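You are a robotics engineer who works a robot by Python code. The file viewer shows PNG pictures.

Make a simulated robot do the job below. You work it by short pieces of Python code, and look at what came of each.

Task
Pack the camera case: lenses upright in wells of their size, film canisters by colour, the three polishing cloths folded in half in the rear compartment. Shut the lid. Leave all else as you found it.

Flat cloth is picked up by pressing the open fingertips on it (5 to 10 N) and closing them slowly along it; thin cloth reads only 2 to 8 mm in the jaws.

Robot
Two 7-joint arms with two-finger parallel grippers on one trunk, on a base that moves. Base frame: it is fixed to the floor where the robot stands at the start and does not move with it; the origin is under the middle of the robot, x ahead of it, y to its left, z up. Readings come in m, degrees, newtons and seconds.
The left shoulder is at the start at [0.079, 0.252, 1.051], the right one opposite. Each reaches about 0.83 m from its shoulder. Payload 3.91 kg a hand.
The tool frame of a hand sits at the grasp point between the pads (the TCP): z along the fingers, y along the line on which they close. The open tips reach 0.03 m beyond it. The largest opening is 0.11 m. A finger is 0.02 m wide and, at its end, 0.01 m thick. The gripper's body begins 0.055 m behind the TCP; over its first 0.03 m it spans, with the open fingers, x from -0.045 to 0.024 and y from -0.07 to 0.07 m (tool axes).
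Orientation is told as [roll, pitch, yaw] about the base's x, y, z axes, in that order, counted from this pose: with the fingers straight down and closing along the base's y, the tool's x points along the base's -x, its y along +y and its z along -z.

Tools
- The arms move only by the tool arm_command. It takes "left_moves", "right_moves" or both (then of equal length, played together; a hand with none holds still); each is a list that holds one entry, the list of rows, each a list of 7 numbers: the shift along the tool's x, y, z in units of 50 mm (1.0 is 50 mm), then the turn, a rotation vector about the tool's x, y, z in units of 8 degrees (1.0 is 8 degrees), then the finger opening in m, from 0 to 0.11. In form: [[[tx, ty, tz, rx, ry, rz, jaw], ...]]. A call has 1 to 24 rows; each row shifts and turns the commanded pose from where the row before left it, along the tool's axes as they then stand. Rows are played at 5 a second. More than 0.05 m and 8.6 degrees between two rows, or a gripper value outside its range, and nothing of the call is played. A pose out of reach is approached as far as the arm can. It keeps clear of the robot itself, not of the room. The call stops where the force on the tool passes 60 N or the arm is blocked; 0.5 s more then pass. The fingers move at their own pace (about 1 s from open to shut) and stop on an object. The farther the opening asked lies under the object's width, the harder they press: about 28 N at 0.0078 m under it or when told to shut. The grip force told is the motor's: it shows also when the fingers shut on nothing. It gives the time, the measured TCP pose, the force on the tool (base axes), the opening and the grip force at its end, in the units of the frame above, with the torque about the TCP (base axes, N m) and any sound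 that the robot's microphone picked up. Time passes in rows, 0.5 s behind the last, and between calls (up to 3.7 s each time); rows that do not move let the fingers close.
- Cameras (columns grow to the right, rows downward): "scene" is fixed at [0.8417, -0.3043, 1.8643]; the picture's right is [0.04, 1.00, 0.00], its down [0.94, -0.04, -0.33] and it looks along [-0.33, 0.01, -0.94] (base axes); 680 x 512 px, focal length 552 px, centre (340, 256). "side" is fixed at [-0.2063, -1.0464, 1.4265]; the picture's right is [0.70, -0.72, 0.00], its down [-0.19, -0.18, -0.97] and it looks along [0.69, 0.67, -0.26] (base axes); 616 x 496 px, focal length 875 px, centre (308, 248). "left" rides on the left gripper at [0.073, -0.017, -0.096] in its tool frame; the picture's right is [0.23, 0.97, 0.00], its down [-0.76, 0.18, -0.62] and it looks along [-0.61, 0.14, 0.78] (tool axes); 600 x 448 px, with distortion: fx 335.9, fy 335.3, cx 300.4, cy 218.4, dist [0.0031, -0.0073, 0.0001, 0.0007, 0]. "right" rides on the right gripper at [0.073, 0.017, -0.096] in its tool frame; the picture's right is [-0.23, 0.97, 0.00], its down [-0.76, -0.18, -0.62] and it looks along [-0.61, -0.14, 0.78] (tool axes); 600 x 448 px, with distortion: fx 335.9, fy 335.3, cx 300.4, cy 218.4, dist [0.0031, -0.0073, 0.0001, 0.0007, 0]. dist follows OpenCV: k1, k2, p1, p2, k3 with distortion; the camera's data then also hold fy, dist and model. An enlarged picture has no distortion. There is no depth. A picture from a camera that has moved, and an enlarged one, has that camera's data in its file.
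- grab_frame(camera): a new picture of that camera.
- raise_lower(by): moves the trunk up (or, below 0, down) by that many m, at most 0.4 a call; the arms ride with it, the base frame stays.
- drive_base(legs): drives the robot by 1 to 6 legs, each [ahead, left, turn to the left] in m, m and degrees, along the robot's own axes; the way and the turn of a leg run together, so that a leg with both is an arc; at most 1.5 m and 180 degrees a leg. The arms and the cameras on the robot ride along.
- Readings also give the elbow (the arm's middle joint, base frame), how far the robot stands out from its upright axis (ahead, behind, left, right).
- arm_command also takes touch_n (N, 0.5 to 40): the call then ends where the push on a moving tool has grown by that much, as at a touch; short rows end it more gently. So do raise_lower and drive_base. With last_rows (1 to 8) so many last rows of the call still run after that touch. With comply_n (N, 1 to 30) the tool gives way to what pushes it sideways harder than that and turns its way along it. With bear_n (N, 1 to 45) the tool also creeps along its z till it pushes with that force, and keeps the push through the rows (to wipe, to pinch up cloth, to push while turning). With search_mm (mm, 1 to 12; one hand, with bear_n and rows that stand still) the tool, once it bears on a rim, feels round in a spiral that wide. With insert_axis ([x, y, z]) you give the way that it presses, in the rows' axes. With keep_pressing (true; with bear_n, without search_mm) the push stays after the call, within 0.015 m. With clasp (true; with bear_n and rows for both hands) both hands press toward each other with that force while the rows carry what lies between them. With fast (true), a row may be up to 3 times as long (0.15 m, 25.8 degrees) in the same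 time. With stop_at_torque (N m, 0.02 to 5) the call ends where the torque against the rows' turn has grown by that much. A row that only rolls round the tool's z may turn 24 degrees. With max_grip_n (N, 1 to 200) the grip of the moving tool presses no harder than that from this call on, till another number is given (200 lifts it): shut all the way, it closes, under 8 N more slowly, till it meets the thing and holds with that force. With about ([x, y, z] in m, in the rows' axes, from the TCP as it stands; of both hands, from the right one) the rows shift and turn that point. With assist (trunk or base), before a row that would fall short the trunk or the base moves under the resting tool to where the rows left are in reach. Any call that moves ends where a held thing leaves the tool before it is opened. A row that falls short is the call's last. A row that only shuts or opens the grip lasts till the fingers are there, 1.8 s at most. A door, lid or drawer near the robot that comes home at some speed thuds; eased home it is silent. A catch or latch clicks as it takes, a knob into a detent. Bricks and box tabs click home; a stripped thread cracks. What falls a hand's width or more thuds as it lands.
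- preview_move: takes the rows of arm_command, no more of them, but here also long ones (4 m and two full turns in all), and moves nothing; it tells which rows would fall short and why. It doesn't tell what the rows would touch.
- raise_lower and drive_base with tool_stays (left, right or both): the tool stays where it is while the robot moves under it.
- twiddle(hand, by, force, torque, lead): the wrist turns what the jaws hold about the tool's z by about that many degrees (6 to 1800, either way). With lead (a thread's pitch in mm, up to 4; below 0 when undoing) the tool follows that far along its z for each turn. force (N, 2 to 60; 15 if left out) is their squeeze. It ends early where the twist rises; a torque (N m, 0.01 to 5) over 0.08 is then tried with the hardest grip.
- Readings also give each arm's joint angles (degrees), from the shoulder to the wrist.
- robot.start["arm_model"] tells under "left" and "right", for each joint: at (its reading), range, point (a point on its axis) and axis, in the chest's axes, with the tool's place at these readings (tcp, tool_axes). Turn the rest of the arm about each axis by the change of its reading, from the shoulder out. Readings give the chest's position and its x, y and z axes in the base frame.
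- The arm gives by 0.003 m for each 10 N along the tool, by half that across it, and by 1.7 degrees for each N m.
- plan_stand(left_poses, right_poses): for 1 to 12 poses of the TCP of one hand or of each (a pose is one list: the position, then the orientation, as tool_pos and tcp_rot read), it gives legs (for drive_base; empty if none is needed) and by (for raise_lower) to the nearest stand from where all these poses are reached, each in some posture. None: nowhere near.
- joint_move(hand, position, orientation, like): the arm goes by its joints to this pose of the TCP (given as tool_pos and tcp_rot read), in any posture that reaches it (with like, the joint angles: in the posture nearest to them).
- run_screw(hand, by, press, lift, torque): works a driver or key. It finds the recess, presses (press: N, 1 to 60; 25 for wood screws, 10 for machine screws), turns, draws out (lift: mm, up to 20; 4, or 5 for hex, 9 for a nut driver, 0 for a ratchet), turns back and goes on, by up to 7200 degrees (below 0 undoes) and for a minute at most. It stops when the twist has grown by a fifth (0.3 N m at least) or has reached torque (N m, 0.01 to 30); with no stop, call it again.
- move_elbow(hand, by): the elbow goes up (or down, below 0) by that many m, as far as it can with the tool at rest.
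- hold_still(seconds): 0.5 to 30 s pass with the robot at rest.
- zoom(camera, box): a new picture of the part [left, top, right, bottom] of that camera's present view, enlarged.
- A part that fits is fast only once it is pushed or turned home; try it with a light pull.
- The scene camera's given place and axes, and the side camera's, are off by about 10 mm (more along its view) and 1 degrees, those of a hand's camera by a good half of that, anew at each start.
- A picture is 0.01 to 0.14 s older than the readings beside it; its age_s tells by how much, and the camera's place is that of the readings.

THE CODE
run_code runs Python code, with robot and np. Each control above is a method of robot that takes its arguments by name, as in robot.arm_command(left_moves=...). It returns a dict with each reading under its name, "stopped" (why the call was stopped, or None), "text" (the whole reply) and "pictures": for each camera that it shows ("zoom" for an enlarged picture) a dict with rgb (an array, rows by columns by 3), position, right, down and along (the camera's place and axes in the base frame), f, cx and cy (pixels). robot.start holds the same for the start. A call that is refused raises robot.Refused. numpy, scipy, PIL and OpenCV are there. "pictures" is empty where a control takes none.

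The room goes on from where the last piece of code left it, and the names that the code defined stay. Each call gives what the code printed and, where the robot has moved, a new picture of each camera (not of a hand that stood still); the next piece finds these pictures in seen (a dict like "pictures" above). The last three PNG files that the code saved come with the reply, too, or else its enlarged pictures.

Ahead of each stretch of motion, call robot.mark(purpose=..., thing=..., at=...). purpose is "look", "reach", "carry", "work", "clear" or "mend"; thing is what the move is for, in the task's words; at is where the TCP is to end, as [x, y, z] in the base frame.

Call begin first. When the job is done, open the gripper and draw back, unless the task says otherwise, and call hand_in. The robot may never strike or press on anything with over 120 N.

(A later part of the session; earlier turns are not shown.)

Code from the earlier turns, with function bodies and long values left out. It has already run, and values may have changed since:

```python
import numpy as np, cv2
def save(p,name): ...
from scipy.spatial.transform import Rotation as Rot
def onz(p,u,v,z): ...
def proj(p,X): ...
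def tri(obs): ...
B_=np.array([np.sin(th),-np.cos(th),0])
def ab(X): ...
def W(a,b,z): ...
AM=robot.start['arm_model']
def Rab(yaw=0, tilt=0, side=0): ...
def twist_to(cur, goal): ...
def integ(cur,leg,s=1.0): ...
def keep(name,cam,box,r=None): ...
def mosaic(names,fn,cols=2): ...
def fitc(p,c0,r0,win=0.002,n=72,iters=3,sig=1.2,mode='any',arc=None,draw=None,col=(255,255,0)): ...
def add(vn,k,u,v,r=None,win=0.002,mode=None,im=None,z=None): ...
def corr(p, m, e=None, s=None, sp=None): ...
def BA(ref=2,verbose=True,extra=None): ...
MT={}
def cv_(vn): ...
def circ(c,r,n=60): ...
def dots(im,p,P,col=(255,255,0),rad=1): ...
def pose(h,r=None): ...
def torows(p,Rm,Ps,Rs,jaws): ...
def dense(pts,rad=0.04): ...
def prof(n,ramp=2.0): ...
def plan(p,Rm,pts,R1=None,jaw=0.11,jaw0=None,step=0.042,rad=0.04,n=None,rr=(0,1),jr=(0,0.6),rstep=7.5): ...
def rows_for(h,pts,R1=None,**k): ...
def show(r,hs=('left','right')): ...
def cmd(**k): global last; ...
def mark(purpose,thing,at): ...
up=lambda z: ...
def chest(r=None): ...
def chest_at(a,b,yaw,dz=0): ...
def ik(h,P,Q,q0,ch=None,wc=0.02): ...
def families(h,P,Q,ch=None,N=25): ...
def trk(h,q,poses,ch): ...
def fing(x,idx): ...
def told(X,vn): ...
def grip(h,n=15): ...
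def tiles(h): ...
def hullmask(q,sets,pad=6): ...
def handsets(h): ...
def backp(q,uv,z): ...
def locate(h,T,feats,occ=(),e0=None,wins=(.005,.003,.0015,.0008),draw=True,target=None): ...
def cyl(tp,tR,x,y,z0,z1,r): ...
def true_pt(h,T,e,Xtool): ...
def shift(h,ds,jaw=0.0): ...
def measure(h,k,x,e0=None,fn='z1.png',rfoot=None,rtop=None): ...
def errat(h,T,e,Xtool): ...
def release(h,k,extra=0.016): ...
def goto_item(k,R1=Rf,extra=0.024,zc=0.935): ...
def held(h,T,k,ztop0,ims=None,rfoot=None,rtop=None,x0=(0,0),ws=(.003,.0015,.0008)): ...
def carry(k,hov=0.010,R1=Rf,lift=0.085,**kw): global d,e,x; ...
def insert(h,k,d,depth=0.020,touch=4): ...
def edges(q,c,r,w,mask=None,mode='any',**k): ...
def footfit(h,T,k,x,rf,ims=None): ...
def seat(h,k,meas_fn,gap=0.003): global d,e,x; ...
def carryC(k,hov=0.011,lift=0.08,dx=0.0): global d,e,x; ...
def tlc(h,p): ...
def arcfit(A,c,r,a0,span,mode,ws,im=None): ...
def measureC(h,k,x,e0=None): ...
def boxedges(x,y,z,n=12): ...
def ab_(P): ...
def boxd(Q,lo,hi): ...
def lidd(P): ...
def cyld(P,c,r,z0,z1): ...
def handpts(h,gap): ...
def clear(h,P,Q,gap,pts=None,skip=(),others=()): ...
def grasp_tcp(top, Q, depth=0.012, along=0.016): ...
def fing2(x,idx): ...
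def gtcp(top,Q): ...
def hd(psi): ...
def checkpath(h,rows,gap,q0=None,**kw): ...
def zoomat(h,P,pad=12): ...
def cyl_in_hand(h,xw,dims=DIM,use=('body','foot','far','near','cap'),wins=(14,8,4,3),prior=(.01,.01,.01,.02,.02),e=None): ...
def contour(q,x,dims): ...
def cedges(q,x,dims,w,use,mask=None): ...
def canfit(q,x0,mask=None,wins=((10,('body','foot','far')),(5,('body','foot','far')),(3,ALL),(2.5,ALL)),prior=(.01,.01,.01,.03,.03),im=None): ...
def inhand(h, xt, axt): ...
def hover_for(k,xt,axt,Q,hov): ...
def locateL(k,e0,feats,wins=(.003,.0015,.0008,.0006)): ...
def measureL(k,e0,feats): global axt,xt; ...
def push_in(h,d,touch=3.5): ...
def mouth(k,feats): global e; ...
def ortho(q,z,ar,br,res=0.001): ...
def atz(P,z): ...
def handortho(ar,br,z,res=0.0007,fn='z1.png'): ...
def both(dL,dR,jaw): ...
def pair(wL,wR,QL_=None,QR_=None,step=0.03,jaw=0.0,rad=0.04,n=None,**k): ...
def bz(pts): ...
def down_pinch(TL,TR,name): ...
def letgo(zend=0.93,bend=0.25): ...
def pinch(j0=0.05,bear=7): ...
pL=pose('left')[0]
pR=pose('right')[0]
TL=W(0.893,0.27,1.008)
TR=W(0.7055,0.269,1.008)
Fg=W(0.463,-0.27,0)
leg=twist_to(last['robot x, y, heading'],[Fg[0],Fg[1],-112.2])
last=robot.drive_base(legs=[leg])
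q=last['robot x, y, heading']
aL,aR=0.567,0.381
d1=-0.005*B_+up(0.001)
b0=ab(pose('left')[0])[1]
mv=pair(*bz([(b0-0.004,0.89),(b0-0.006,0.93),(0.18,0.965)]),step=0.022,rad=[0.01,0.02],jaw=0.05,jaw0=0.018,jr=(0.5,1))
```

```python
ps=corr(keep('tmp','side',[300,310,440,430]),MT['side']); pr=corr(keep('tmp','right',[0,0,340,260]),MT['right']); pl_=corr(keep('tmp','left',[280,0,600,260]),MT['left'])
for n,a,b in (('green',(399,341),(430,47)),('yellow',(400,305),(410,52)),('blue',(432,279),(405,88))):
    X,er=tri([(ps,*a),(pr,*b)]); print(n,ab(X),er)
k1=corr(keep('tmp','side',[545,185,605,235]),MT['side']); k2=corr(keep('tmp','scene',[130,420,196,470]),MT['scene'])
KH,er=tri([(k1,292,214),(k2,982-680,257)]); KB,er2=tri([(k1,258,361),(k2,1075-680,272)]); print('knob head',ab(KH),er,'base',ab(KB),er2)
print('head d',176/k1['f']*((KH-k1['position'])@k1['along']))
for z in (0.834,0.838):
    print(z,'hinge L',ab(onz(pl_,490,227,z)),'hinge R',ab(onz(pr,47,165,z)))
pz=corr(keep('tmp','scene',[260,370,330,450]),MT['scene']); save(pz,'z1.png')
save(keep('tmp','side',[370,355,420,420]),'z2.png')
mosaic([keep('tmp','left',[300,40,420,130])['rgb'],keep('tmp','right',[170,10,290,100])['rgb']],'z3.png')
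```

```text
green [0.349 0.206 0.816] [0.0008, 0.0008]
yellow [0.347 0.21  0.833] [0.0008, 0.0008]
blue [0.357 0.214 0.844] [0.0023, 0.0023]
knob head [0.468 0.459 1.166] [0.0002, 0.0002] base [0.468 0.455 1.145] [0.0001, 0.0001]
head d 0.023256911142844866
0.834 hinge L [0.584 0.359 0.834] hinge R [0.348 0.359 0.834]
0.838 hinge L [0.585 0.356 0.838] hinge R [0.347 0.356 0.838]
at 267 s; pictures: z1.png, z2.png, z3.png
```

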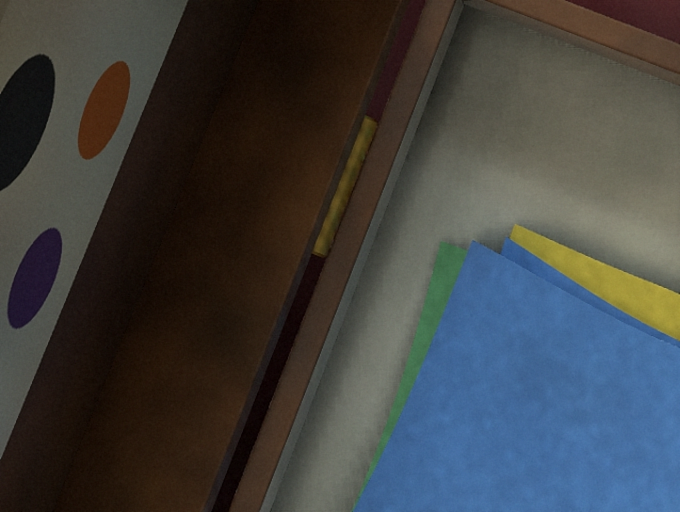

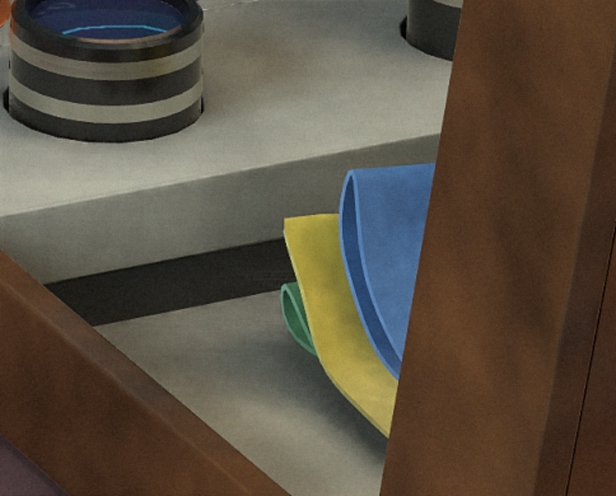

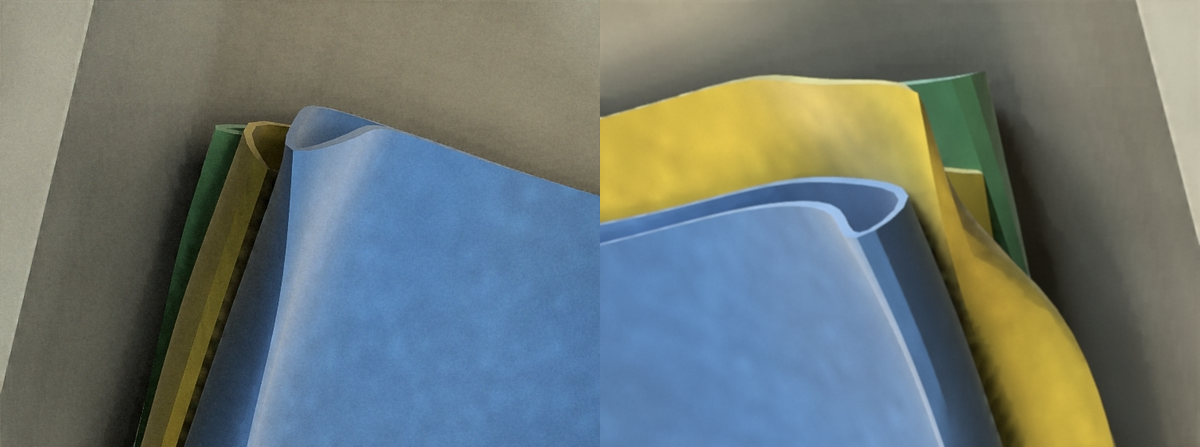

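```python
aL,aR=0.565,0.383
mark('work','smooth the folded polishing cloths',W(aL,0.208,0.847))
mv=pair(*bz([(0.248,0.92),(0.248,0.862)]),step=0.025,rad=0.03,jaw=0.006)
cmd(**mv)
mv=pair(*bz([(0.222,0.856),(0.209,0.850),(0.208,0.844)]),step=0.008,rad=0.006,jaw=0.006)
cmd(**mv,touch_n=4)
mosaic([keep('tmp','left',[230,40,560,280])['rgb'],keep('tmp','right',[30,20,380,280])['rgb']],'z1.png')
save(keep('tmp','side',[350,340,430,430]),'z2.png')
```

```text
t 269.1 stopped None chest z 1.0686
left [0.565 0.247 0.861] [-0.5, -0.3, 157.7] F [-0.2, 0.1, -0.3] gap 0.0055 grip 0.0 q [124.0, 27.8, -93.2, 98.1, 91.6, -87.2, -19.6] elb [0.845 0.119 1.064]
right [0.383 0.249 0.861] [0.5, 0.1, -22.3] F [-0.4, -0.1, -0.6] gap 0.0055 grip 0.0 q [118.4, 24.2, -85.8, 95.2, 86.9, -93.1, -19.4] elb [0.105 0.119 1.038]
  >> left joints allow a turn about the tool's z of: [150.0, -190.0]
  >> right joints allow a turn about the tool's z of: [190.0, -150.0]
  >> stops so far: 1
t 271.9 stopped stopped in row 8 (right hand): the force on the tool changed by as much as was asked; the commanded pose now lies on the row's line, as far along as the tool got chest z 1.0686
left [0.565 0.207 0.845] [-0.5, -0.4, 157.7] F [-0.5, -0.1, -0.3] gap 0.0055 grip 0.2 q [122.3, 30.3, -93.7, 107.3, 89.3, -86.2, -12.8] elb [0.859 0.113 1.055]
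right [0.383 0.21  0.848] [0.4, 0.2, -22.3] F [-0.8, -0.5, 2.0] gap 0.0052 grip 0.1 q [116.5, 26.5, -86.1, 104.4, 85.5, -92.7, -12.6] elb [0.092 0.114 1.027]
  >> left joints allow a turn about the tool's z of: [160.0, -180.0]
  >> right joints allow a turn about the tool's z of: [190.0, -160.0]
  >> stops so far: 1
  >> stopped in row 8 (right hand): the force on the tool changed by as much as was asked; the commanded pose now lies on the row's line, as far along as the tool got
at 272 s; pictures: scene, right, left, side, z1.png, z2.png
```

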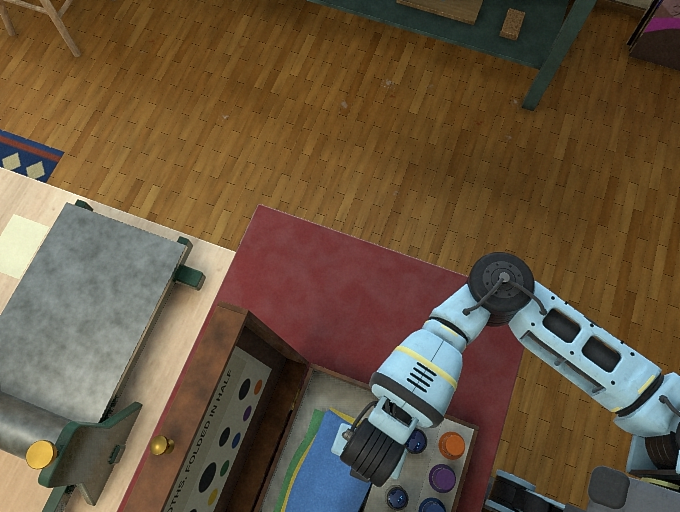

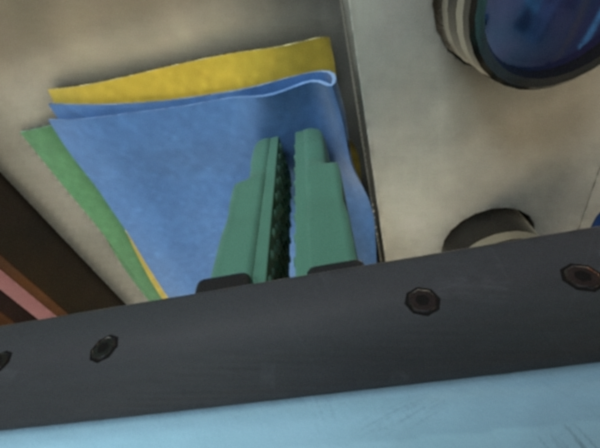

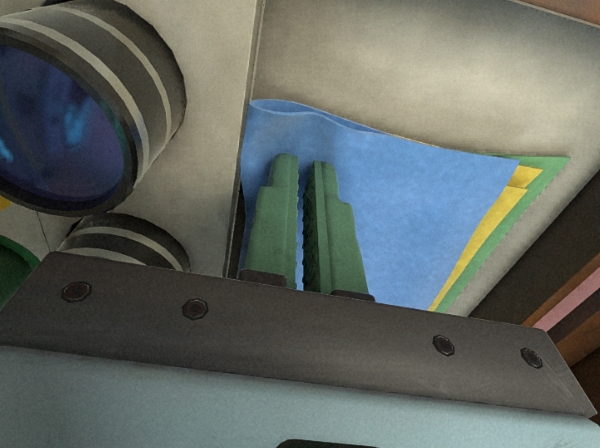

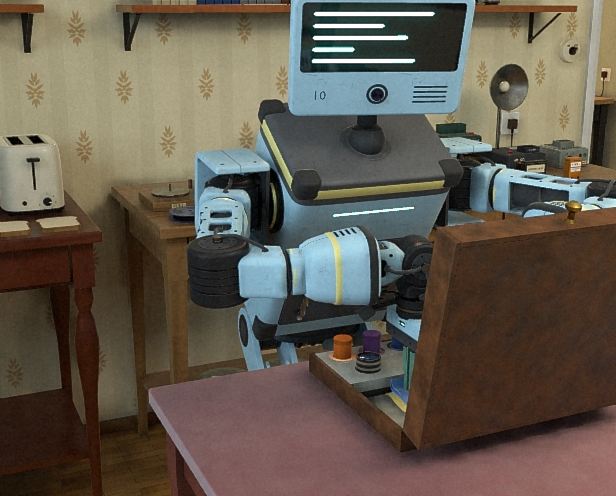

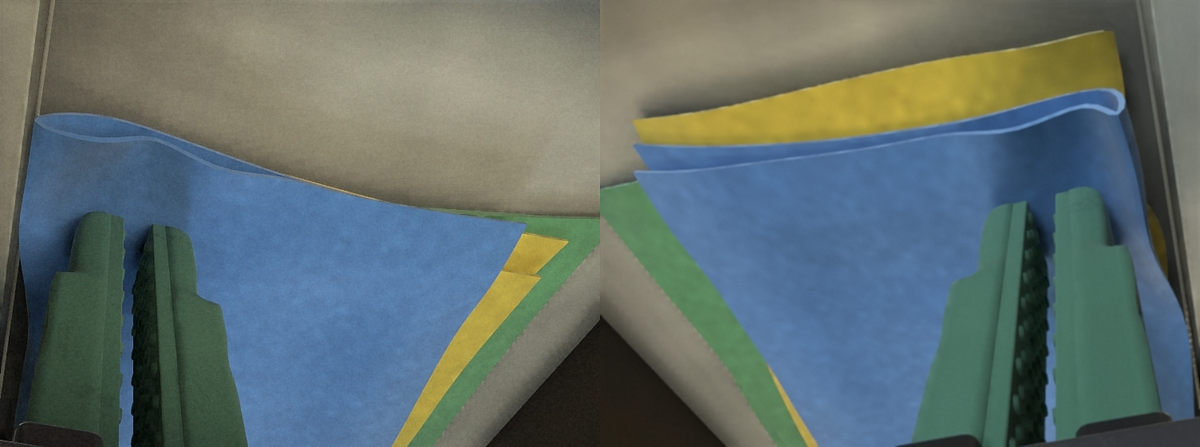

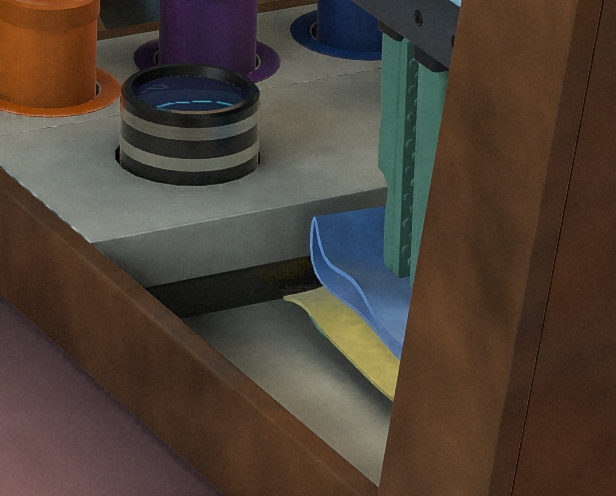

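```python
print(last['text'])
print(KH, ab(pose('left')[0]), ab(pose('right')[0]))
```

```text
time_s: 271.9
left_tool_pos: [1.027, -0.3138, 0.8452]
left_tcp_rot: [-0.5, -0.4, 157.7]
left_force: [-0.5, -0.1, -0.3]
left_moment: [0.0, -0.05, -0.01]
left_finger_gap: 0.0055
left_gripper_force: 0.2
left_joint angles: [122.3, 30.3, -93.7, 107.3, 89.3, -86.2, -12.8]
left_elbow: [1.335, -0.337, 1.0549]
right_tool_pos: [0.8574, -0.2483, 0.8479]
right_tcp_rot: [0.4, 0.2, -22.3]
right_force: [-0.8, -0.5, 2.0]
right_moment: [0.0, -0.01, 0.0]
right_finger_gap: 0.0052
right_gripper_force: 0.1
right_joint angles: [116.5, 26.5, -86.1, 104.4, 85.5, -92.7, -12.6]
right_elbow: [0.623, -0.0501, 1.0271]
left joints allow a turn about the tool's z of: [160.0, -180.0]
right joints allow a turn about the tool's z of: [190.0, -160.0]
trunk travel left (down, up): [-0.321, 0.194]
robot x, y, heading: [1.1144, 0.1632, -112.4]
stands out: [0.54, 0.31, 0.45, 0.43]
chest position: [1.0932, 0.1088, 1.0686]
chest axes: [[-0.323, -0.7791, -0.5373], [0.9237, -0.383, 0.0], [-0.2058, -0.4963, 0.8434]]
stops so far: 1
stopped in row 8 (right hand): the force on the tool changed by as much as was asked; the commanded pose now lies on the row's line, as far along as the tool got
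[ 0.843 -0.511  1.166] [0.565 0.207 0.845] [0.383 0.21  0.848]
at 272 s; pictures: none, as the robot has not moved
```

```python
from PIL import Image
for c in ('scene','side','left'):
    g=robot.grab_frame(camera=c); Image.fromarray(g['pictures'][c]['rgb']).save(f'now_{c}.png')
print(AM['left']['range'])
```

```text
[[-66.0, 170.0], [-23.0, 147.0], [-147.0, 147.0], [2.0, 144.0], [-164.0, 164.0], [-115.0, 115.0], [-172.0, 172.0]]
at 272 s; pictures: now_scene.png, now_side.png, now_left.png
```

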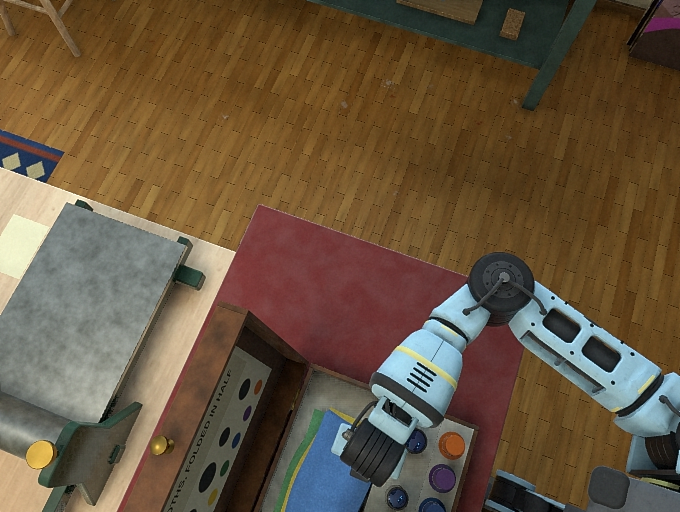

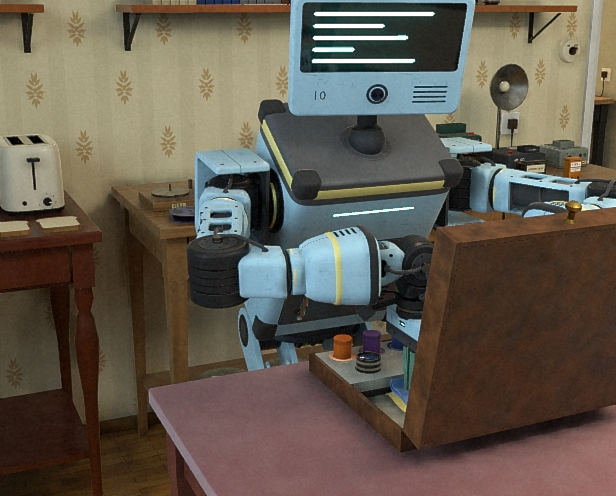

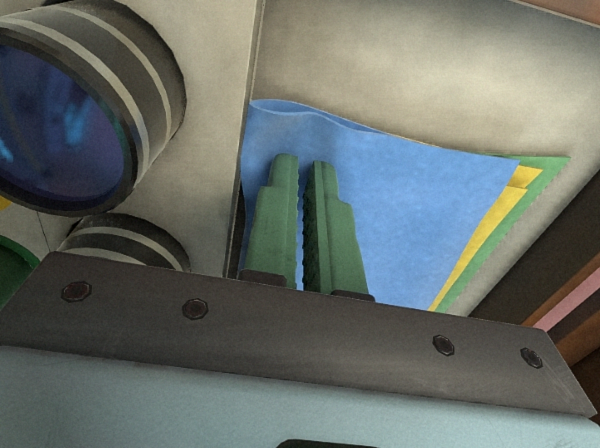

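```python
HB,HZ=0.360,0.836
kh=ab(KH); print(kh)
kh=np.array([0.468,0.459,1.166]); RK=np.hypot(kh[1]-HB,kh[2]-HZ); ph0=np.degrees(np.arctan2(kh[2]-HZ,-(kh[1]-HB))); ph1=ph0-102.8
print(RK,ph0,ph1)
def knob(ph): return W(kh[0],HB-RK*np.cos(np.radians(ph)),HZ+RK*np.sin(np.radians(ph)))
def hq(t,flip): return Rab(90,-t) if flip else Rab(-90,t)
def lidpose(ph,t,flip,off=0.016):
    Q=hq(t,flip); return knob(ph)-off*Q[:,2],Q
for flip in (0,1):
  for t0,t1 in((60,0),(60,15),(70,10)):
    print('flip',flip,t0,t1)
    q=np.array(last['left_joint angles']); q[6]+= (90 if flip else -90)
    Ps=[];Rs=[]
    p,Rm=pose('left')
    Ps.append(atz(p,0.95));Rs.append(Rm)
    P,Q=lidpose(ph0,t0,flip); Ps.append(P-0.08*Q[:,2]);Rs.append(Q)
    for u in np.linspace(0,1,9):
        P,Q=lidpose(ph0+(ph1-ph0)*u,t0+(t1-t0)*u,flip); Ps.append(P);Rs.append(Q)
        q,er,m,pts=ik('left',P,Q,q); print('  ',round(u,2),q.round(),round(er*1000),round(m),'wrist',ab(pts[5]),'elb',ab(pts[3]))
    rows=torows(p,Rm,Ps,Rs,[0.03]*len(Ps))
    print(robot.preview_move(left_moves=[rows])['text'])
```

```text
[0.468 0.459 1.166]
0.3445301147940481 106.69924423399362 3.8992442339936275
flip 0 60 0
   0.0 [ 163.    1. -121.   64.  -96.   55. -109.] 0 7 wrist [0.468 0.281 1.269] elb [0.695 0.071 1.264]
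   0.12 [ 150.    9.  -85.   76. -114.   85. -112.] 0 20 wrist [0.468 0.22  1.305] elb [0.74  0.104 1.215]
   0.25 [ 152.   11.  -81.   87. -105.   95. -106.] 0 18 wrist [0.468 0.16  1.322] elb [0.755 0.096 1.227]
   0.38 [155.  13. -80.  97. -94. 100. -97.] 0 15 wrist [0.468 0.106 1.319] elb [0.766 0.085 1.241]
   0.5 [156.  14. -79. 107. -84. 100. -86.] 0 14 wrist [0.468 0.061 1.298] elb [0.771 0.083 1.243]
   0.62 [153.  14. -79. 116. -77.  98. -75.] 0 17 wrist [0.468 0.027 1.259] elb [0.769 0.091 1.232]
   0.75 [148.  13. -81. 124. -75.  93. -66.] 0 20 wrist [0.468 0.007 1.205] elb [0.76  0.107 1.205]
   0.88 [141.  11. -87. 130. -78.  87. -61.] 0 14 wrist [0.468 0.003 1.14 ] elb [0.751 0.124 1.165]
   1.0 [132.  10. -95. 130. -85.  81. -61.] 0 14 wrist [0.468 0.016 1.065] elb [0.748 0.138 1.11 ]
left hand would fall short: row 9, 10, 11 (row 9: the arm would meet the robot's body; short by 0.029 m and 3.0 degrees; another posture of the arm reaches the last pose; with assist the robot looks for a place from which the rows are in reach)
flip 0 60 15
   0.0 [ 163.    1. -121.   64.  -96.   55. -109.] 0 7 wrist [0.468 0.281 1.269] elb [0.695 0.071 1.264]
   0.12 [ 153.   10.  -89.   78. -113.   82. -110.] 0 17 wrist [0.468 0.216 1.3  ] elb [0.744 0.097 1.226]
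   0.25 [ 152.   12.  -81.   90. -109.   95. -104.] 0 18 wrist [0.468 0.151 1.312] elb [0.759 0.096 1.225]
   0.38 [155.  14. -80. 102. -99.  99. -94.] 0 15 wrist [0.468 0.091 1.306] elb [0.769 0.086 1.24 ]
   0.5 [156.  14. -80. 112. -90. 100. -82.] 0 14 wrist [0.468 0.038 1.283] elb [0.771 0.081 1.245]
   0.62 [155.  13. -80. 122. -84.  99. -70.] 0 15 wrist [ 0.468 -0.003  1.243] elb [0.763 0.087 1.239]
   0.75 [151.  10. -82. 130. -83.  95. -59.] 0 14 wrist [ 0.468 -0.031  1.191] elb [0.746 0.101 1.22 ]
   0.88 [145.   7. -88. 135. -87.  90. -51.] 0 9 wrist [ 0.468 -0.043  1.128] elb [0.725 0.118 1.186]
   1.0 [137.   4. -98. 136. -96.  85. -47.] 0 8 wrist [ 0.468 -0.037  1.058] elb [0.713 0.134 1.135]
left hand would fall short: row 9, 10, 11 (row 9: the arm would meet the robot's body; short by 0.066 m and 5.0 degrees; another posture of the arm reaches the last pose; with assist the robot looks for a place from which the rows are in reach)
flip 0 70 10
   0.0 [ 159.    5. -115.   73. -119.   58.  -96.] 0 11 wrist [0.468 0.265 1.236] elb [0.718 0.084 1.248]
   0.12 [ 149.   12.  -87.   85. -125.   83. -105.] 0 21 wrist [0.468 0.2   1.275] elb [0.754 0.106 1.207]
   0.25 [ 151.   13.  -82.   95. -115.   94. -101.] 0 19 wrist [0.468 0.137 1.294] elb [0.765 0.098 1.221]
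   0.38 [ 155.   14.  -81.  105. -103.   99.  -92.] 0 15 wrist [0.468 0.08  1.295] elb [0.772 0.086 1.238]
   0.5 [156.  14. -80. 114. -92. 101. -81.] 0 14 wrist [0.468 0.031 1.277] elb [0.771 0.081 1.246]
   0.62 [155.  13. -80. 122. -84.  99. -70.] 0 15 wrist [ 0.468 -0.005  1.242] elb [0.763 0.087 1.239]
   0.75 [151.  10. -82. 129. -82.  95. -60.] 0 15 wrist [ 0.468 -0.027  1.193] elb [0.748 0.101 1.218]
   0.88 [144.   8. -88. 134. -85.  89. -53.] 0 10 wrist [ 0.468 -0.032  1.132] elb [0.732 0.12  1.181]
   1.0 [135.   7. -97. 134. -93.  84. -52.] 0 10 wrist [ 0.468 -0.02   1.062] elb [0.727 0.136 1.126]
left hand would fall short: row 9, 10, 11 (row 9: the arm would meet the robot's body; short by 0.067 m and 7.0 degrees; another posture of the arm reaches the last pose; with assist the robot looks for a place from which the rows are in reach)
flip 1 60 0
   0.0 [ 147.    5.  -90.   64.   58.  -73. -116.] 0 23 wrist [0.468 0.281 1.269] elb [0.717 0.114 1.194]
   0.12 [ 146.    8.  -79.   76.   60.  -89. -115.] 0 24 wrist [0.468 0.22  1.305] elb [0.736 0.113 1.196]
   0.25 [ 151.   11.  -79.   87.   73.  -97. -106.] 0 18 wrist [0.468 0.161 1.322] elb [0.753 0.098 1.222]
   0.38 [ 155.   13.  -80.   97.   86. -100.  -97.] 0 15 wrist [0.468 0.106 1.319] elb [0.765 0.086 1.24 ]
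   0.5 [ 155.   14.  -79.  107.   96. -101.  -86.] 0 14 wrist [0.468 0.061 1.298] elb [0.771 0.084 1.242]
   0.62 [153.  14. -79. 116. 103. -98. -75.] 0 17 wrist [0.468 0.027 1.259] elb [0.768 0.092 1.23 ]
   0.75 [148.  12. -81. 124. 105. -94. -66.] 0 20 wrist [0.468 0.007 1.205] elb [0.76  0.108 1.204]
   0.88 [141.  11. -87. 129. 101. -88. -61.] 0 15 wrist [0.468 0.003 1.14 ] elb [0.75  0.125 1.163]
   1.0 [131.  11. -95. 130.  95. -82. -61.] 0 14 wrist [0.468 0.016 1.065] elb [0.748 0.139 1.107]
every row is in reach
flip 1 60 15
   0.0 [ 147.    5.  -90.   64.   58.  -73. -116.] 0 23 wrist [0.468 0.281 1.269] elb [0.717 0.114 1.194]
   0.12 [ 146.    9.  -79.   78.   58.  -89. -113.] 0 24 wrist [0.468 0.216 1.3  ] elb [0.739 0.114 1.194]
   0.25 [ 151.   12.  -79.   90.   70.  -96. -105.] 0 19 wrist [0.468 0.151 1.312] elb [0.758 0.1   1.219]
   0.38 [ 155.   14.  -80.  101.   81. -100.  -94.] 0 15 wrist [0.468 0.091 1.306] elb [0.769 0.087 1.238]
   0.5 [ 156.   14.  -79.  112.   90. -101.  -82.] 0 14 wrist [0.468 0.039 1.283] elb [0.771 0.082 1.244]
   0.62 [155.  13. -79. 122.  96. -99. -70.] 0 15 wrist [ 0.468 -0.003  1.244] elb [0.763 0.088 1.238]
   0.75 [151.  10. -82. 130.  97. -96. -59.] 0 14 wrist [ 0.468 -0.031  1.191] elb [0.746 0.101 1.219]
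   0.88 [145.   7. -88. 135.  93. -90. -51.] 0 9 wrist [ 0.468 -0.042  1.128] elb [0.725 0.119 1.185]
   1.0 [136.   4. -98. 136.  83. -85. -47.] 0 8 wrist [ 0.468 -0.037  1.058] elb [0.713 0.135 1.133]
left hand would fall short: row 10, 11 (row 10: the arm would meet the robot's body; short by 0.051 m and 4.0 degrees; another posture of the arm reaches the last pose; with assist the robot looks for a place from which the rows are in reach)
flip 1 70 10
   0.0 [ 143.    8.  -89.   73.   43.  -72. -107.] 0 27 wrist [0.468 0.265 1.237] elb [0.734 0.121 1.177]
   0.12 [ 143.   11.  -79.   85.   49.  -88. -109.] 0 27 wrist [0.468 0.2   1.275] elb [0.75  0.119 1.18 ]
   0.25 [ 149.   13.  -80.   95.   63.  -96. -101.] 0 19 wrist [0.468 0.137 1.295] elb [0.763 0.102 1.213]
   0.38 [ 154.   14.  -80.  105.   77. -100.  -92.] 0 15 wrist [0.468 0.08  1.295] elb [0.771 0.087 1.236]
   0.5 [ 156.   14.  -80.  114.   88. -101.  -81.] 0 14 wrist [0.468 0.032 1.277] elb [0.771 0.082 1.245]
   0.62 [155.  13. -79. 122.  95. -99. -70.] 0 15 wrist [ 0.468 -0.005  1.242] elb [0.762 0.087 1.239]
   0.75 [150.  10. -82. 129.  98. -95. -60.] 0 15 wrist [ 0.468 -0.027  1.193] elb [0.747 0.102 1.217]
   0.88 [144.   8. -88. 134.  95. -90. -53.] 0 10 wrist [ 0.468 -0.032  1.132] elb [0.732 0.12  1.179]
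   1.0 [135.   7. -97. 134.  87. -84. -52.] 0 10 wrist [ 0.468 -0.019  1.062] elb [0.727 0.137 1.124]
left hand would fall short: row 10, 11 (row 10: the arm would meet the robot's body; short by 0.043 m and 4.0 degrees; another posture of the arm reaches the last pose; with assist the robot looks for a place from which the rows are in reach)
at 272 s; pictures: scene, side
```

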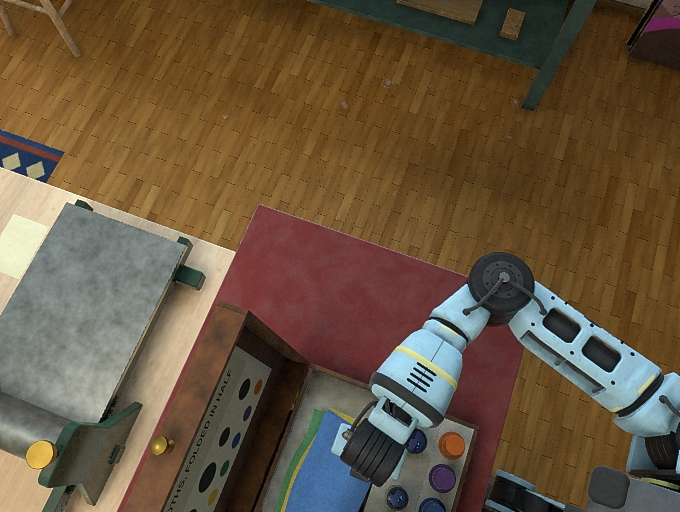

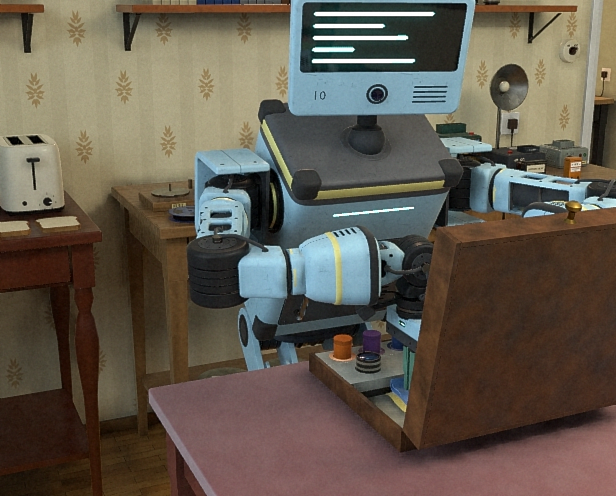

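```python
pL,RL=pose('left'); pR,RR=pose('right')
P0,Q0=lidpose(ph0,60,1); Ppre=P0-0.075*Q0[:,2]
Ppark=W(0.13,0.06,0.975); Qpark=Rab(-20,10)
wL=[atz(pL,0.96),W(0.50,0.27,1.19),Ppre]; wR=[atz(pR,0.965),Ppark]
rl=rows_for('left',wL,Q0,jaw=0.05,jaw0=0.0055,jr=(0.3,1),rr=(0.14,1),rad=0.05,step=0.04); n=len(rl)
rr_=rows_for('right',wR,Qpark,jaw=0.08,jaw0=0.0055,jr=(0.4,1),rr=(0.3,1),rad=0.04,n=n)
print(n,ab(Ppre))
checkpath('left',rl[2:] and rl,0.0055); checkpath('right',rr_,0.0055)
print(robot.preview_move(left_moves=[rl],right_moves=[rr_])['text'])
def trace(h,rows):
    p,Rm=pose(h); q=np.array(last[h+'_joint angles'])
    for r_ in rows:
        p=p+Rm@np.array(r_[:3])*.05; Rm=Rm@Rot.from_rotvec(np.radians(np.array(r_[3:6])*8)).as_matrix()
        q,er,m,pts=ik(h,p,Rm,q); print(ab(p),r_[6],q.round(),round(m),clear(h,p,Rm,r_[6],pts))
trace('left',rl); trace('right',rr_)
```

```text
18 [0.468 0.38  1.212]
worst {'lid': 49, 'tab': 28, 'case': -12, 'items': 29, 'arm': 142, 'ik': 0, 'lim': 13} end q [ 144.    8.  -76.   77.   51.  -89. -115.]
worst {'lid': 109, 'tab': 29, 'case': -11, 'items': 38, 'arm': 140, 'ik': 0, 'lim': 7} end q [120.  87. -63. 137. 111. -96. -17.]
every row is in reach
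[0.565 0.207 0.855] 0.0055 [126.  30. -97. 107.  92. -84. -13.] 31 {'lid': 111, 'tab': 28, 'case': -12, 'items': 29, 'arm': 142}
[0.565 0.207 0.878] 0.0055 [129.  30. -96. 107.  95. -85. -13.] 30 {'lid': 116, 'tab': 50, 'case': 11, 'items': 29, 'arm': 147}
[0.565 0.207 0.907] 0.0055 [133.  30. -96. 107.  99. -87. -14.] 28 {'lid': 122, 'tab': 79, 'case': 39, 'items': 35, 'arm': 153}
[0.564 0.208 0.935] 0.0055 [137.  29. -96. 107. 100. -89. -17.] 26 {'lid': 130, 'tab': 107, 'case': 67, 'items': 50, 'arm': 168}
[0.561 0.211 0.964] 0.0055 [141.  27. -96. 107. 100. -92. -22.] 23 {'lid': 136, 'tab': 134, 'case': 95, 'items': 76, 'arm': 183}
[0.556 0.216 0.992] 0.05 [145.  25. -95. 106.  99. -94. -27.] 21 {'lid': 130, 'tab': 158, 'case': 119, 'items': 91, 'arm': 197}
[0.548 0.223 1.019] 0.05 [148.  22. -95. 104.  98. -96. -33.] 19 {'lid': 128, 'tab': 184, 'case': 144, 'items': 118, 'arm': 208}
[0.541 0.23  1.045] 0.05 [151.  20. -94. 102.  96. -98. -39.] 17 {'lid': 127, 'tab': 210, 'case': 170, 'items': 146, 'arm': 220}
[0.533 0.238 1.072] 0.05 [ 153.   18.  -93.  100.   94. -100.  -45.] 15 {'lid': 126, 'tab': 236, 'case': 197, 'items': 175, 'arm': 232}
[0.526 0.245 1.099] 0.05 [ 155.   17.  -92.   98.   91. -101.  -53.] 14 {'lid': 125, 'tab': 263, 'case': 224, 'items': 204, 'arm': 245}
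[0.518 0.252 1.126] 0.05 [ 156.   15.  -91.   96.   88. -102.  -60.] 13 {'lid': 125, 'tab': 291, 'case': 251, 'items': 234, 'arm': 256}
[0.51  0.26  1.152] 0.05 [ 157.   14.  -89.   94.   84. -102.  -68.] 13 {'lid': 125, 'tab': 319, 'case': 279, 'items': 265, 'arm': 266}
[0.502 0.274 1.176] 0.05 [ 157.   13.  -87.   91.   79. -102.  -76.] 13 {'lid': 118, 'tab': 344, 'case': 304, 'items': 296, 'arm': 269}
[0.493 0.296 1.192] 0.05 [ 155.   12.  -85.   88.   73. -100.  -86.] 15 {'lid': 103, 'tab': 362, 'case': 322, 'items': 325, 'arm': 262}
[0.485 0.322 1.2  ] 0.05 [152.  11. -82.  84.  66. -97. -95.] 18 {'lid': 85, 'tab': 372, 'case': 333, 'items': 340, 'arm': 246}
[0.477 0.349 1.206] 0.05 [ 148.   10.  -79.   81.   59.  -94. -104.] 21 {'lid': 68, 'tab': 380, 'case': 341, 'items': 349, 'arm': 228}
[0.471 0.371 1.21 ] 0.05 [ 146.    9.  -77.   78.   54.  -90. -112.] 24 {'lid': 54, 'tab': 387, 'case': 348, 'items': 357, 'arm': 213}
[0.468 0.38  1.212] 0.05 [ 144.    8.  -76.   77.   51.  -89. -115.] 26 {'lid': 49, 'tab': 390, 'case': 352, 'items': 361, 'arm': 206}
[0.383 0.21  0.856] 0.0055 [126.  26. -96. 105.  92. -85. -12.] 30 {'lid': 109, 'tab': 29, 'case': -11, 'items': 38, 'arm': 140}
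[0.383 0.21  0.875] 0.0055 [129.  26. -97. 105.  95. -85. -13.] 30 {'lid': 113, 'tab': 48, 'case': 8, 'items': 43, 'arm': 144}
[0.383 0.21  0.9  ] 0.0055 [132.  26. -96. 104.  98. -86. -13.] 29 {'lid': 118, 'tab': 72, 'case': 33, 'items': 47, 'arm': 149}
[0.383 0.21  0.924] 0.0055 [135.  26. -95. 104. 101. -88. -14.] 27 {'lid': 124, 'tab': 97, 'case': 57, 'items': 58, 'arm': 155}
[0.379 0.207 0.948] 0.0055 [137.  27. -94. 104. 104. -90. -14.] 25 {'lid': 131, 'tab': 120, 'case': 81, 'items': 72, 'arm': 162}
[0.363 0.198 0.963] 0.0055 [139.  30. -93. 106. 105. -91. -14.] 24 {'lid': 144, 'tab': 136, 'case': 96, 'items': 83, 'arm': 175}
[0.343 0.186 0.967] 0.0055 [139.  35. -92. 111. 106. -91. -12.] 24 {'lid': 156, 'tab': 139, 'case': 99, 'items': 83, 'arm': 188}
[0.322 0.173 0.967] 0.08 [139.  39. -91. 115. 106. -91. -10.] 24 {'lid': 155, 'tab': 140, 'case': 100, 'items': 77, 'arm': 201}
[0.301 0.161 0.968] 0.08 [138.  44. -90. 119. 106. -91.  -9.] 24 {'lid': 167, 'tab': 140, 'case': 101, 'items': 75, 'arm': 214}
[0.28  0.149 0.969] 0.08 [138.  49. -89. 123. 106. -92.  -8.] 21 {'lid': 179, 'tab': 141, 'case': 101, 'items': 75, 'arm': 228}
[0.259 0.136 0.97 ] 0.08 [137.  54. -87. 126. 106. -92.  -8.] 18 {'lid': 192, 'tab': 142, 'case': 103, 'items': 80, 'arm': 243}
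[0.238 0.124 0.971] 0.08 [136.  59. -85. 129. 107. -93.  -8.] 15 {'lid': 207, 'tab': 142, 'case': 106, 'items': 89, 'arm': 259}
[0.217 0.111 0.972] 0.08 [135.  64. -83. 132. 107. -94.  -9.] 12 {'lid': 223, 'tab': 143, 'case': 111, 'items': 102, 'arm': 277}
[0.196 0.099 0.972] 0.08 [134.  70. -81. 134. 108. -94. -10.] 10 {'lid': 242, 'tab': 144, 'case': 119, 'items': 118, 'arm': 297}
[0.175 0.086 0.973] 0.08 [132.  75. -77. 135. 109. -95. -12.] 9 {'lid': 261, 'tab': 145, 'case': 130, 'items': 135, 'arm': 317}
[0.154 0.074 0.974] 0.08 [128.  81. -73. 137. 110. -96. -14.] 7 {'lid': 282, 'tab': 145, 'case': 143, 'items': 154, 'arm': 338}
[0.137 0.064 0.975] 0.08 [124.  85. -68. 137. 110. -96. -16.] 7 {'lid': 298, 'tab': 146, 'case': 154, 'items': 169, 'arm': 355}
[0.13  0.06  0.975] 0.08 [120.  87. -63. 137. 111. -96. -17.] 7 {'lid': 306, 'tab': 146, 'case': 159, 'items': 176, 'arm': 363}
at 272 s; pictures: scene, side
```

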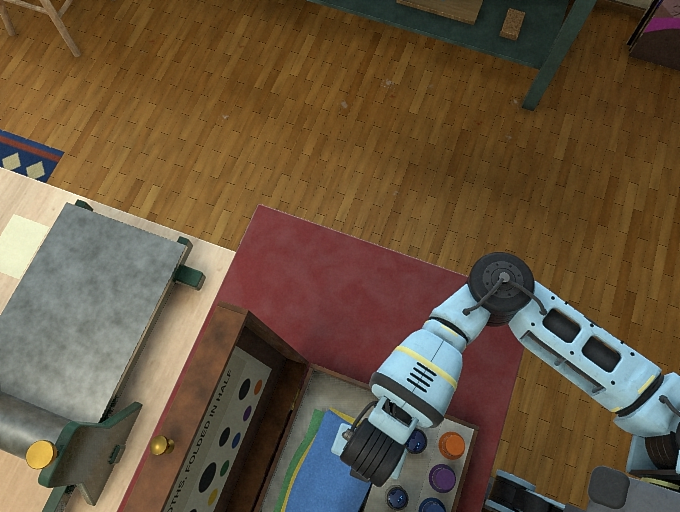

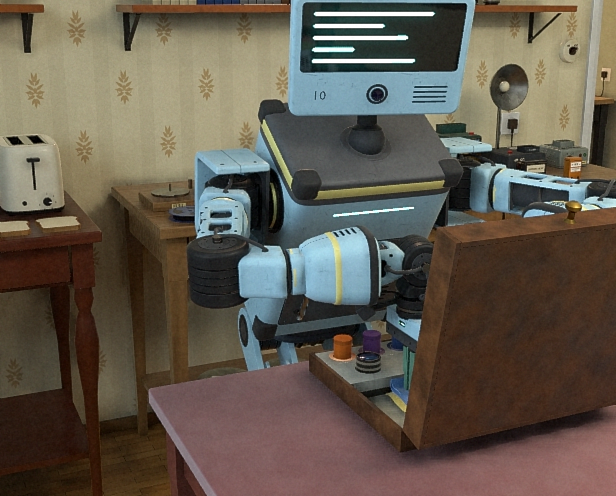

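```python
def endpos(h,rows):
    p,Rm=pose(h)
    for r_ in rows:
        p=p+Rm@np.array(r_[:3])*.05; Rm=Rm@Rot.from_rotvec(np.radians(np.array(r_[3:6])*8)).as_matrix()
    return p
mark('clear','polishing cloths',endpos('left',rl[:7]))
r=cmd(left_moves=rl[:7],right_moves=rr_[:7])
```

```text
t 273.7 stopped None chest z 1.062
left [0.548 0.224 1.019] [9.9, 15.0, 136.9] F [-0.1, -0.3, -0.4] gap 0.0497 grip 0.1 q [145.2, 22.0, -90.3, 103.4, 95.9, -101.0, -31.9] elb [0.814 0.108 1.172]
right [0.342 0.185 0.966] [0.1, -0.9, -24.4] F [-0.3, -0.1, -0.5] gap 0.0055 grip 0.1 q [130.3, 34.1, -80.3, 111.2, 101.1, -99.7, -9.5] elb [0.051 0.093 1.094]
  >> left joints allow a turn about the tool's z of: [140.0, -210.0]
  >> right joints allow a turn about the tool's z of: [180.0, -160.0]
  >> stops so far: 1
at 274 s; pictures: scene, right, left, side
```

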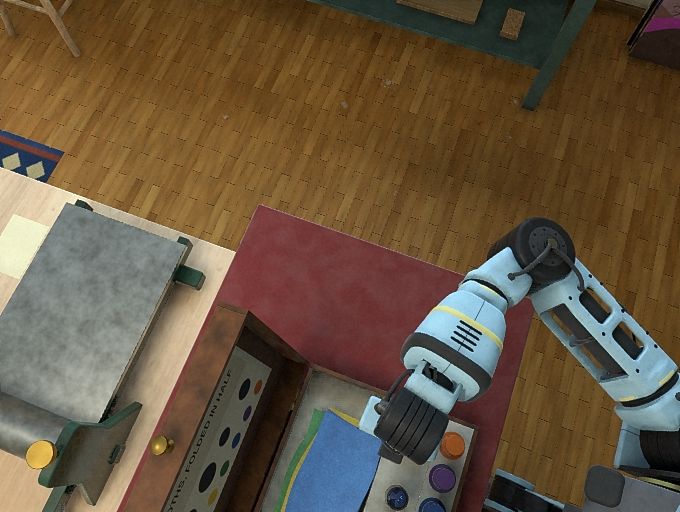

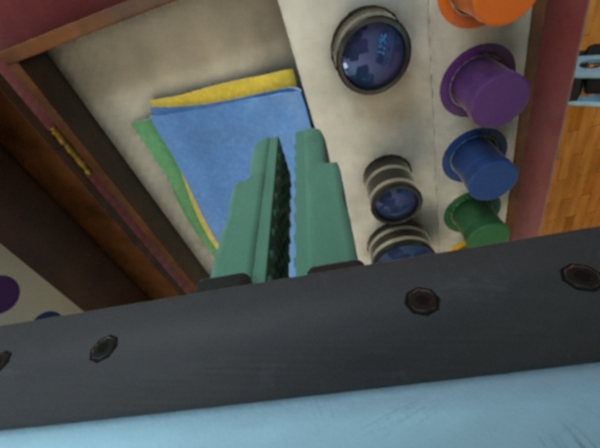

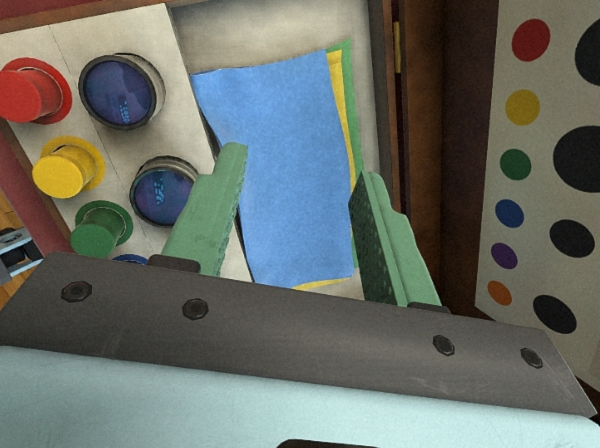

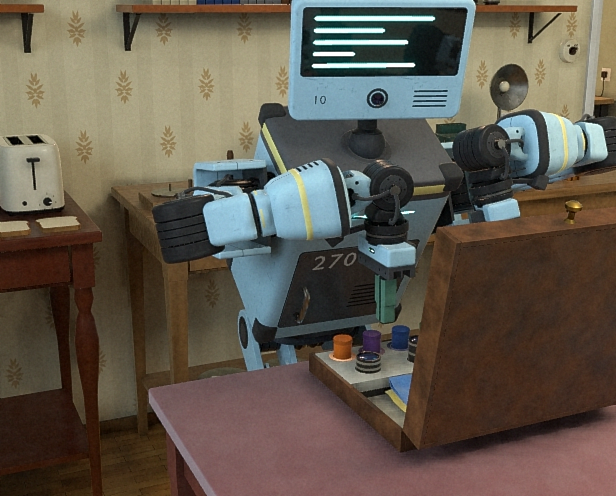

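```python
a=keep('fin_l','left',[160,10,400,310]); save(a,'fin_l.png')
b=keep('fin_r','right',[110,40,340,280]); save(b,'fin_r.png')
c=keep('fin_s','scene',[260,380,470,512]); save(c,'fin_s.png')
```

```text
at 274 s; pictures: fin_l.png, fin_r.png, fin_s.png
```

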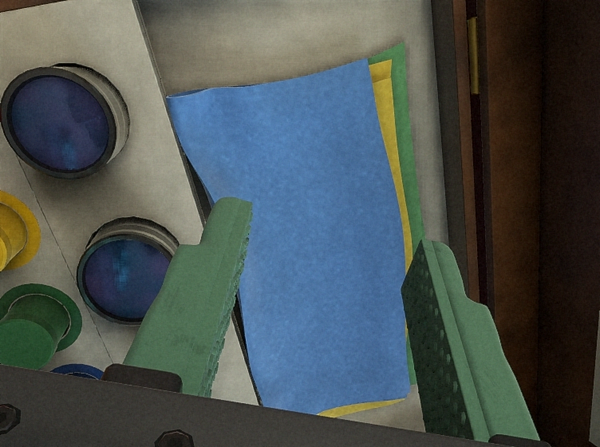

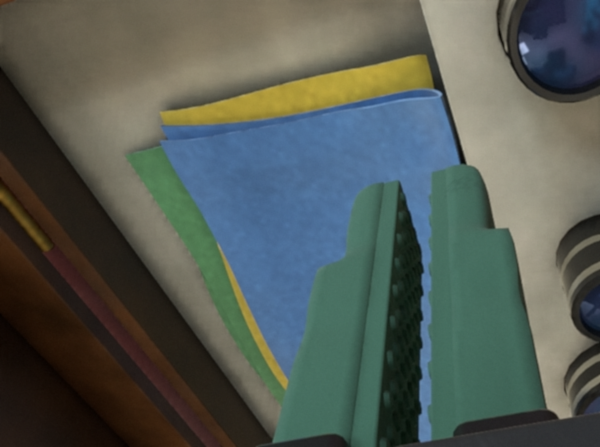

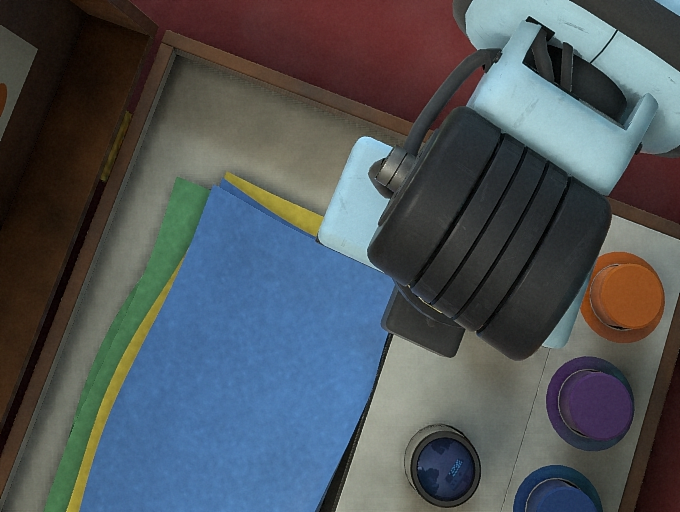

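```python
mark('reach','lid',Ppre)
r=cmd(left_moves=rl[7:],right_moves=rr_[7:])
pk=zoomat('left',[KH+np.array(d) for d in([.03,0,0],[-.03,0,0],[0,.03,0],[0,-.03,0],[0,0,.02],[0,0,-.035])])
q=corr(pk,MT['left']); print(proj(q,np.array([KH,W(0.468,0.455,1.145)]))); save(pk,'knob.png'); kp1=pk; kp1_last=last
```

```text
t 276.3 stopped None chest z 1.0617
left [0.468 0.38  1.212] [-0.4, 60.3, 67.8] F [-0.1, -0.1, -0.1] gap 0.0497 grip 0.0 q [152.8, 8.9, -86.7, 76.2, 60.8, -82.2, -111.3] elb [0.739 0.099 1.218]
right [0.13  0.06  0.974] [-0.1, -10.1, -42.0] F [-0.4, 0.1, -0.4] gap 0.0803 grip 0.0 q [127.5, 87.0, -69.7, 137.2, 111.9, -96.7, -16.9] elb [-0.115 -0.152  1.065]
  >> left joints allow a turn about the tool's z of: [60.0, -320.0]
  >> right joints allow a turn about the tool's z of: [190.0, -150.0]
  >> stops so far: 1
[[307.534 216.249]
 [276.48  323.504]]
at 276 s; pictures: scene, right, left, side, knob.png
```

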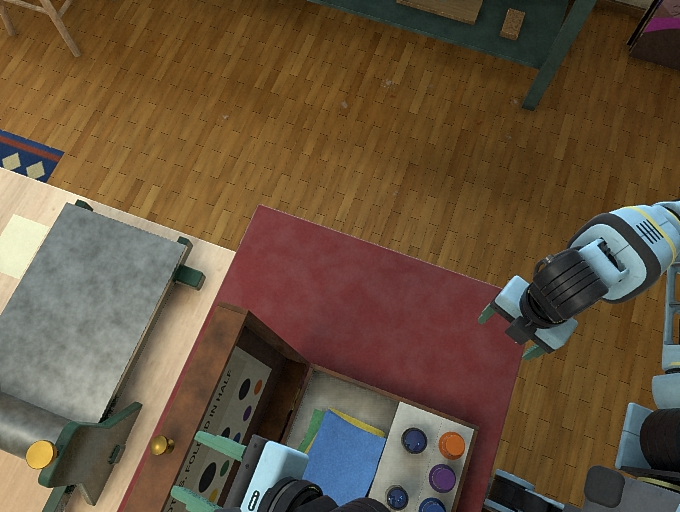

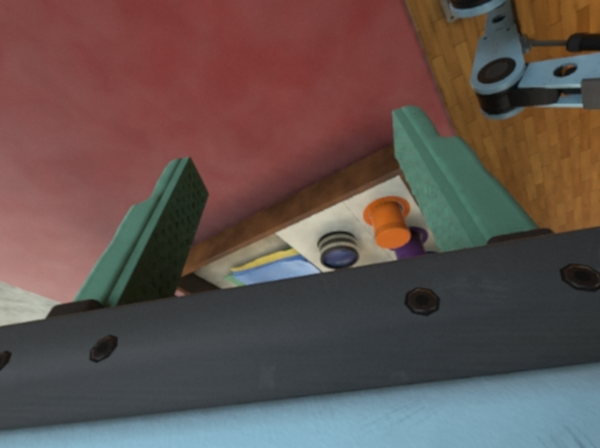

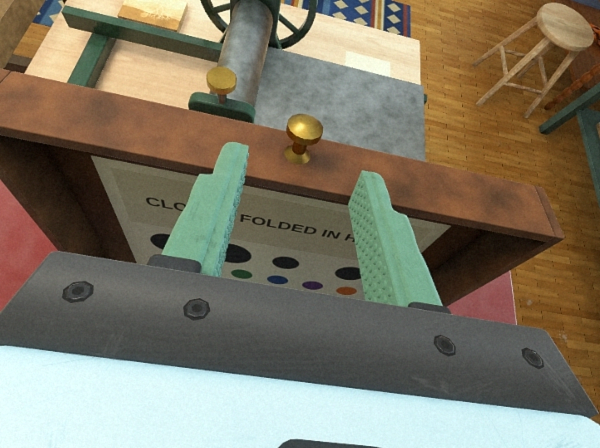

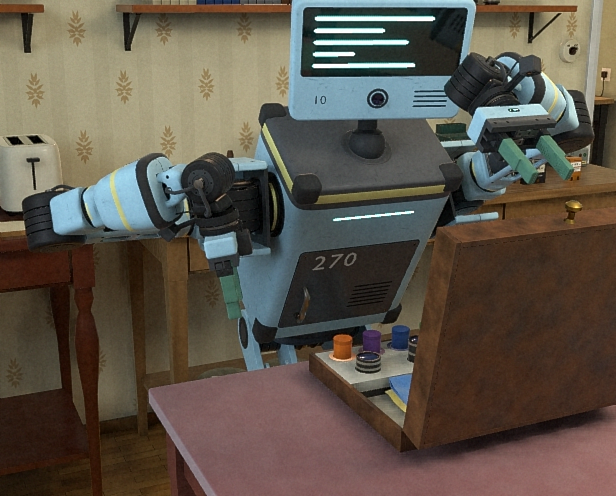

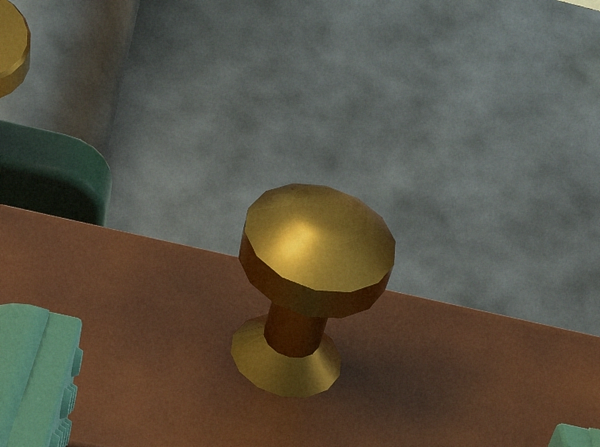

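```python
ks=keep('kn_s','scene',[130,415,250,505]); save(ks,'kn_s.png')
kd=keep('kn_d','side',[490,130,610,240]); save(kd,'kn_d.png')
print(MT.keys() if isinstance(MT,dict) else MT)
p,Rm=pose('left')
tips=[p+Rm@np.array([0,s*0.029,0.03]) for s in(1,-1)]
for nm,v in(('scene',ks),('side',kd)):
    q=corr(v,MT[nm]) if nm in MT else v
    print(nm,proj(q,np.array([KH]+tips)))
q=corr(kp1,MT['left']); print(q['f'],ab(q['position']))
```

```text
dict_keys(['scene', 'side', 'left', 'right'])
scene [[166.8   171.118]
 [423.652 127.356]
 [295.932 420.739]]
side [[424.481 345.159]
 [235.388 217.482]
 [390.808 202.893]]
1413.3 [0.485 0.329 1.33 ]
at 276 s; pictures: kn_s.png, kn_d.png
```

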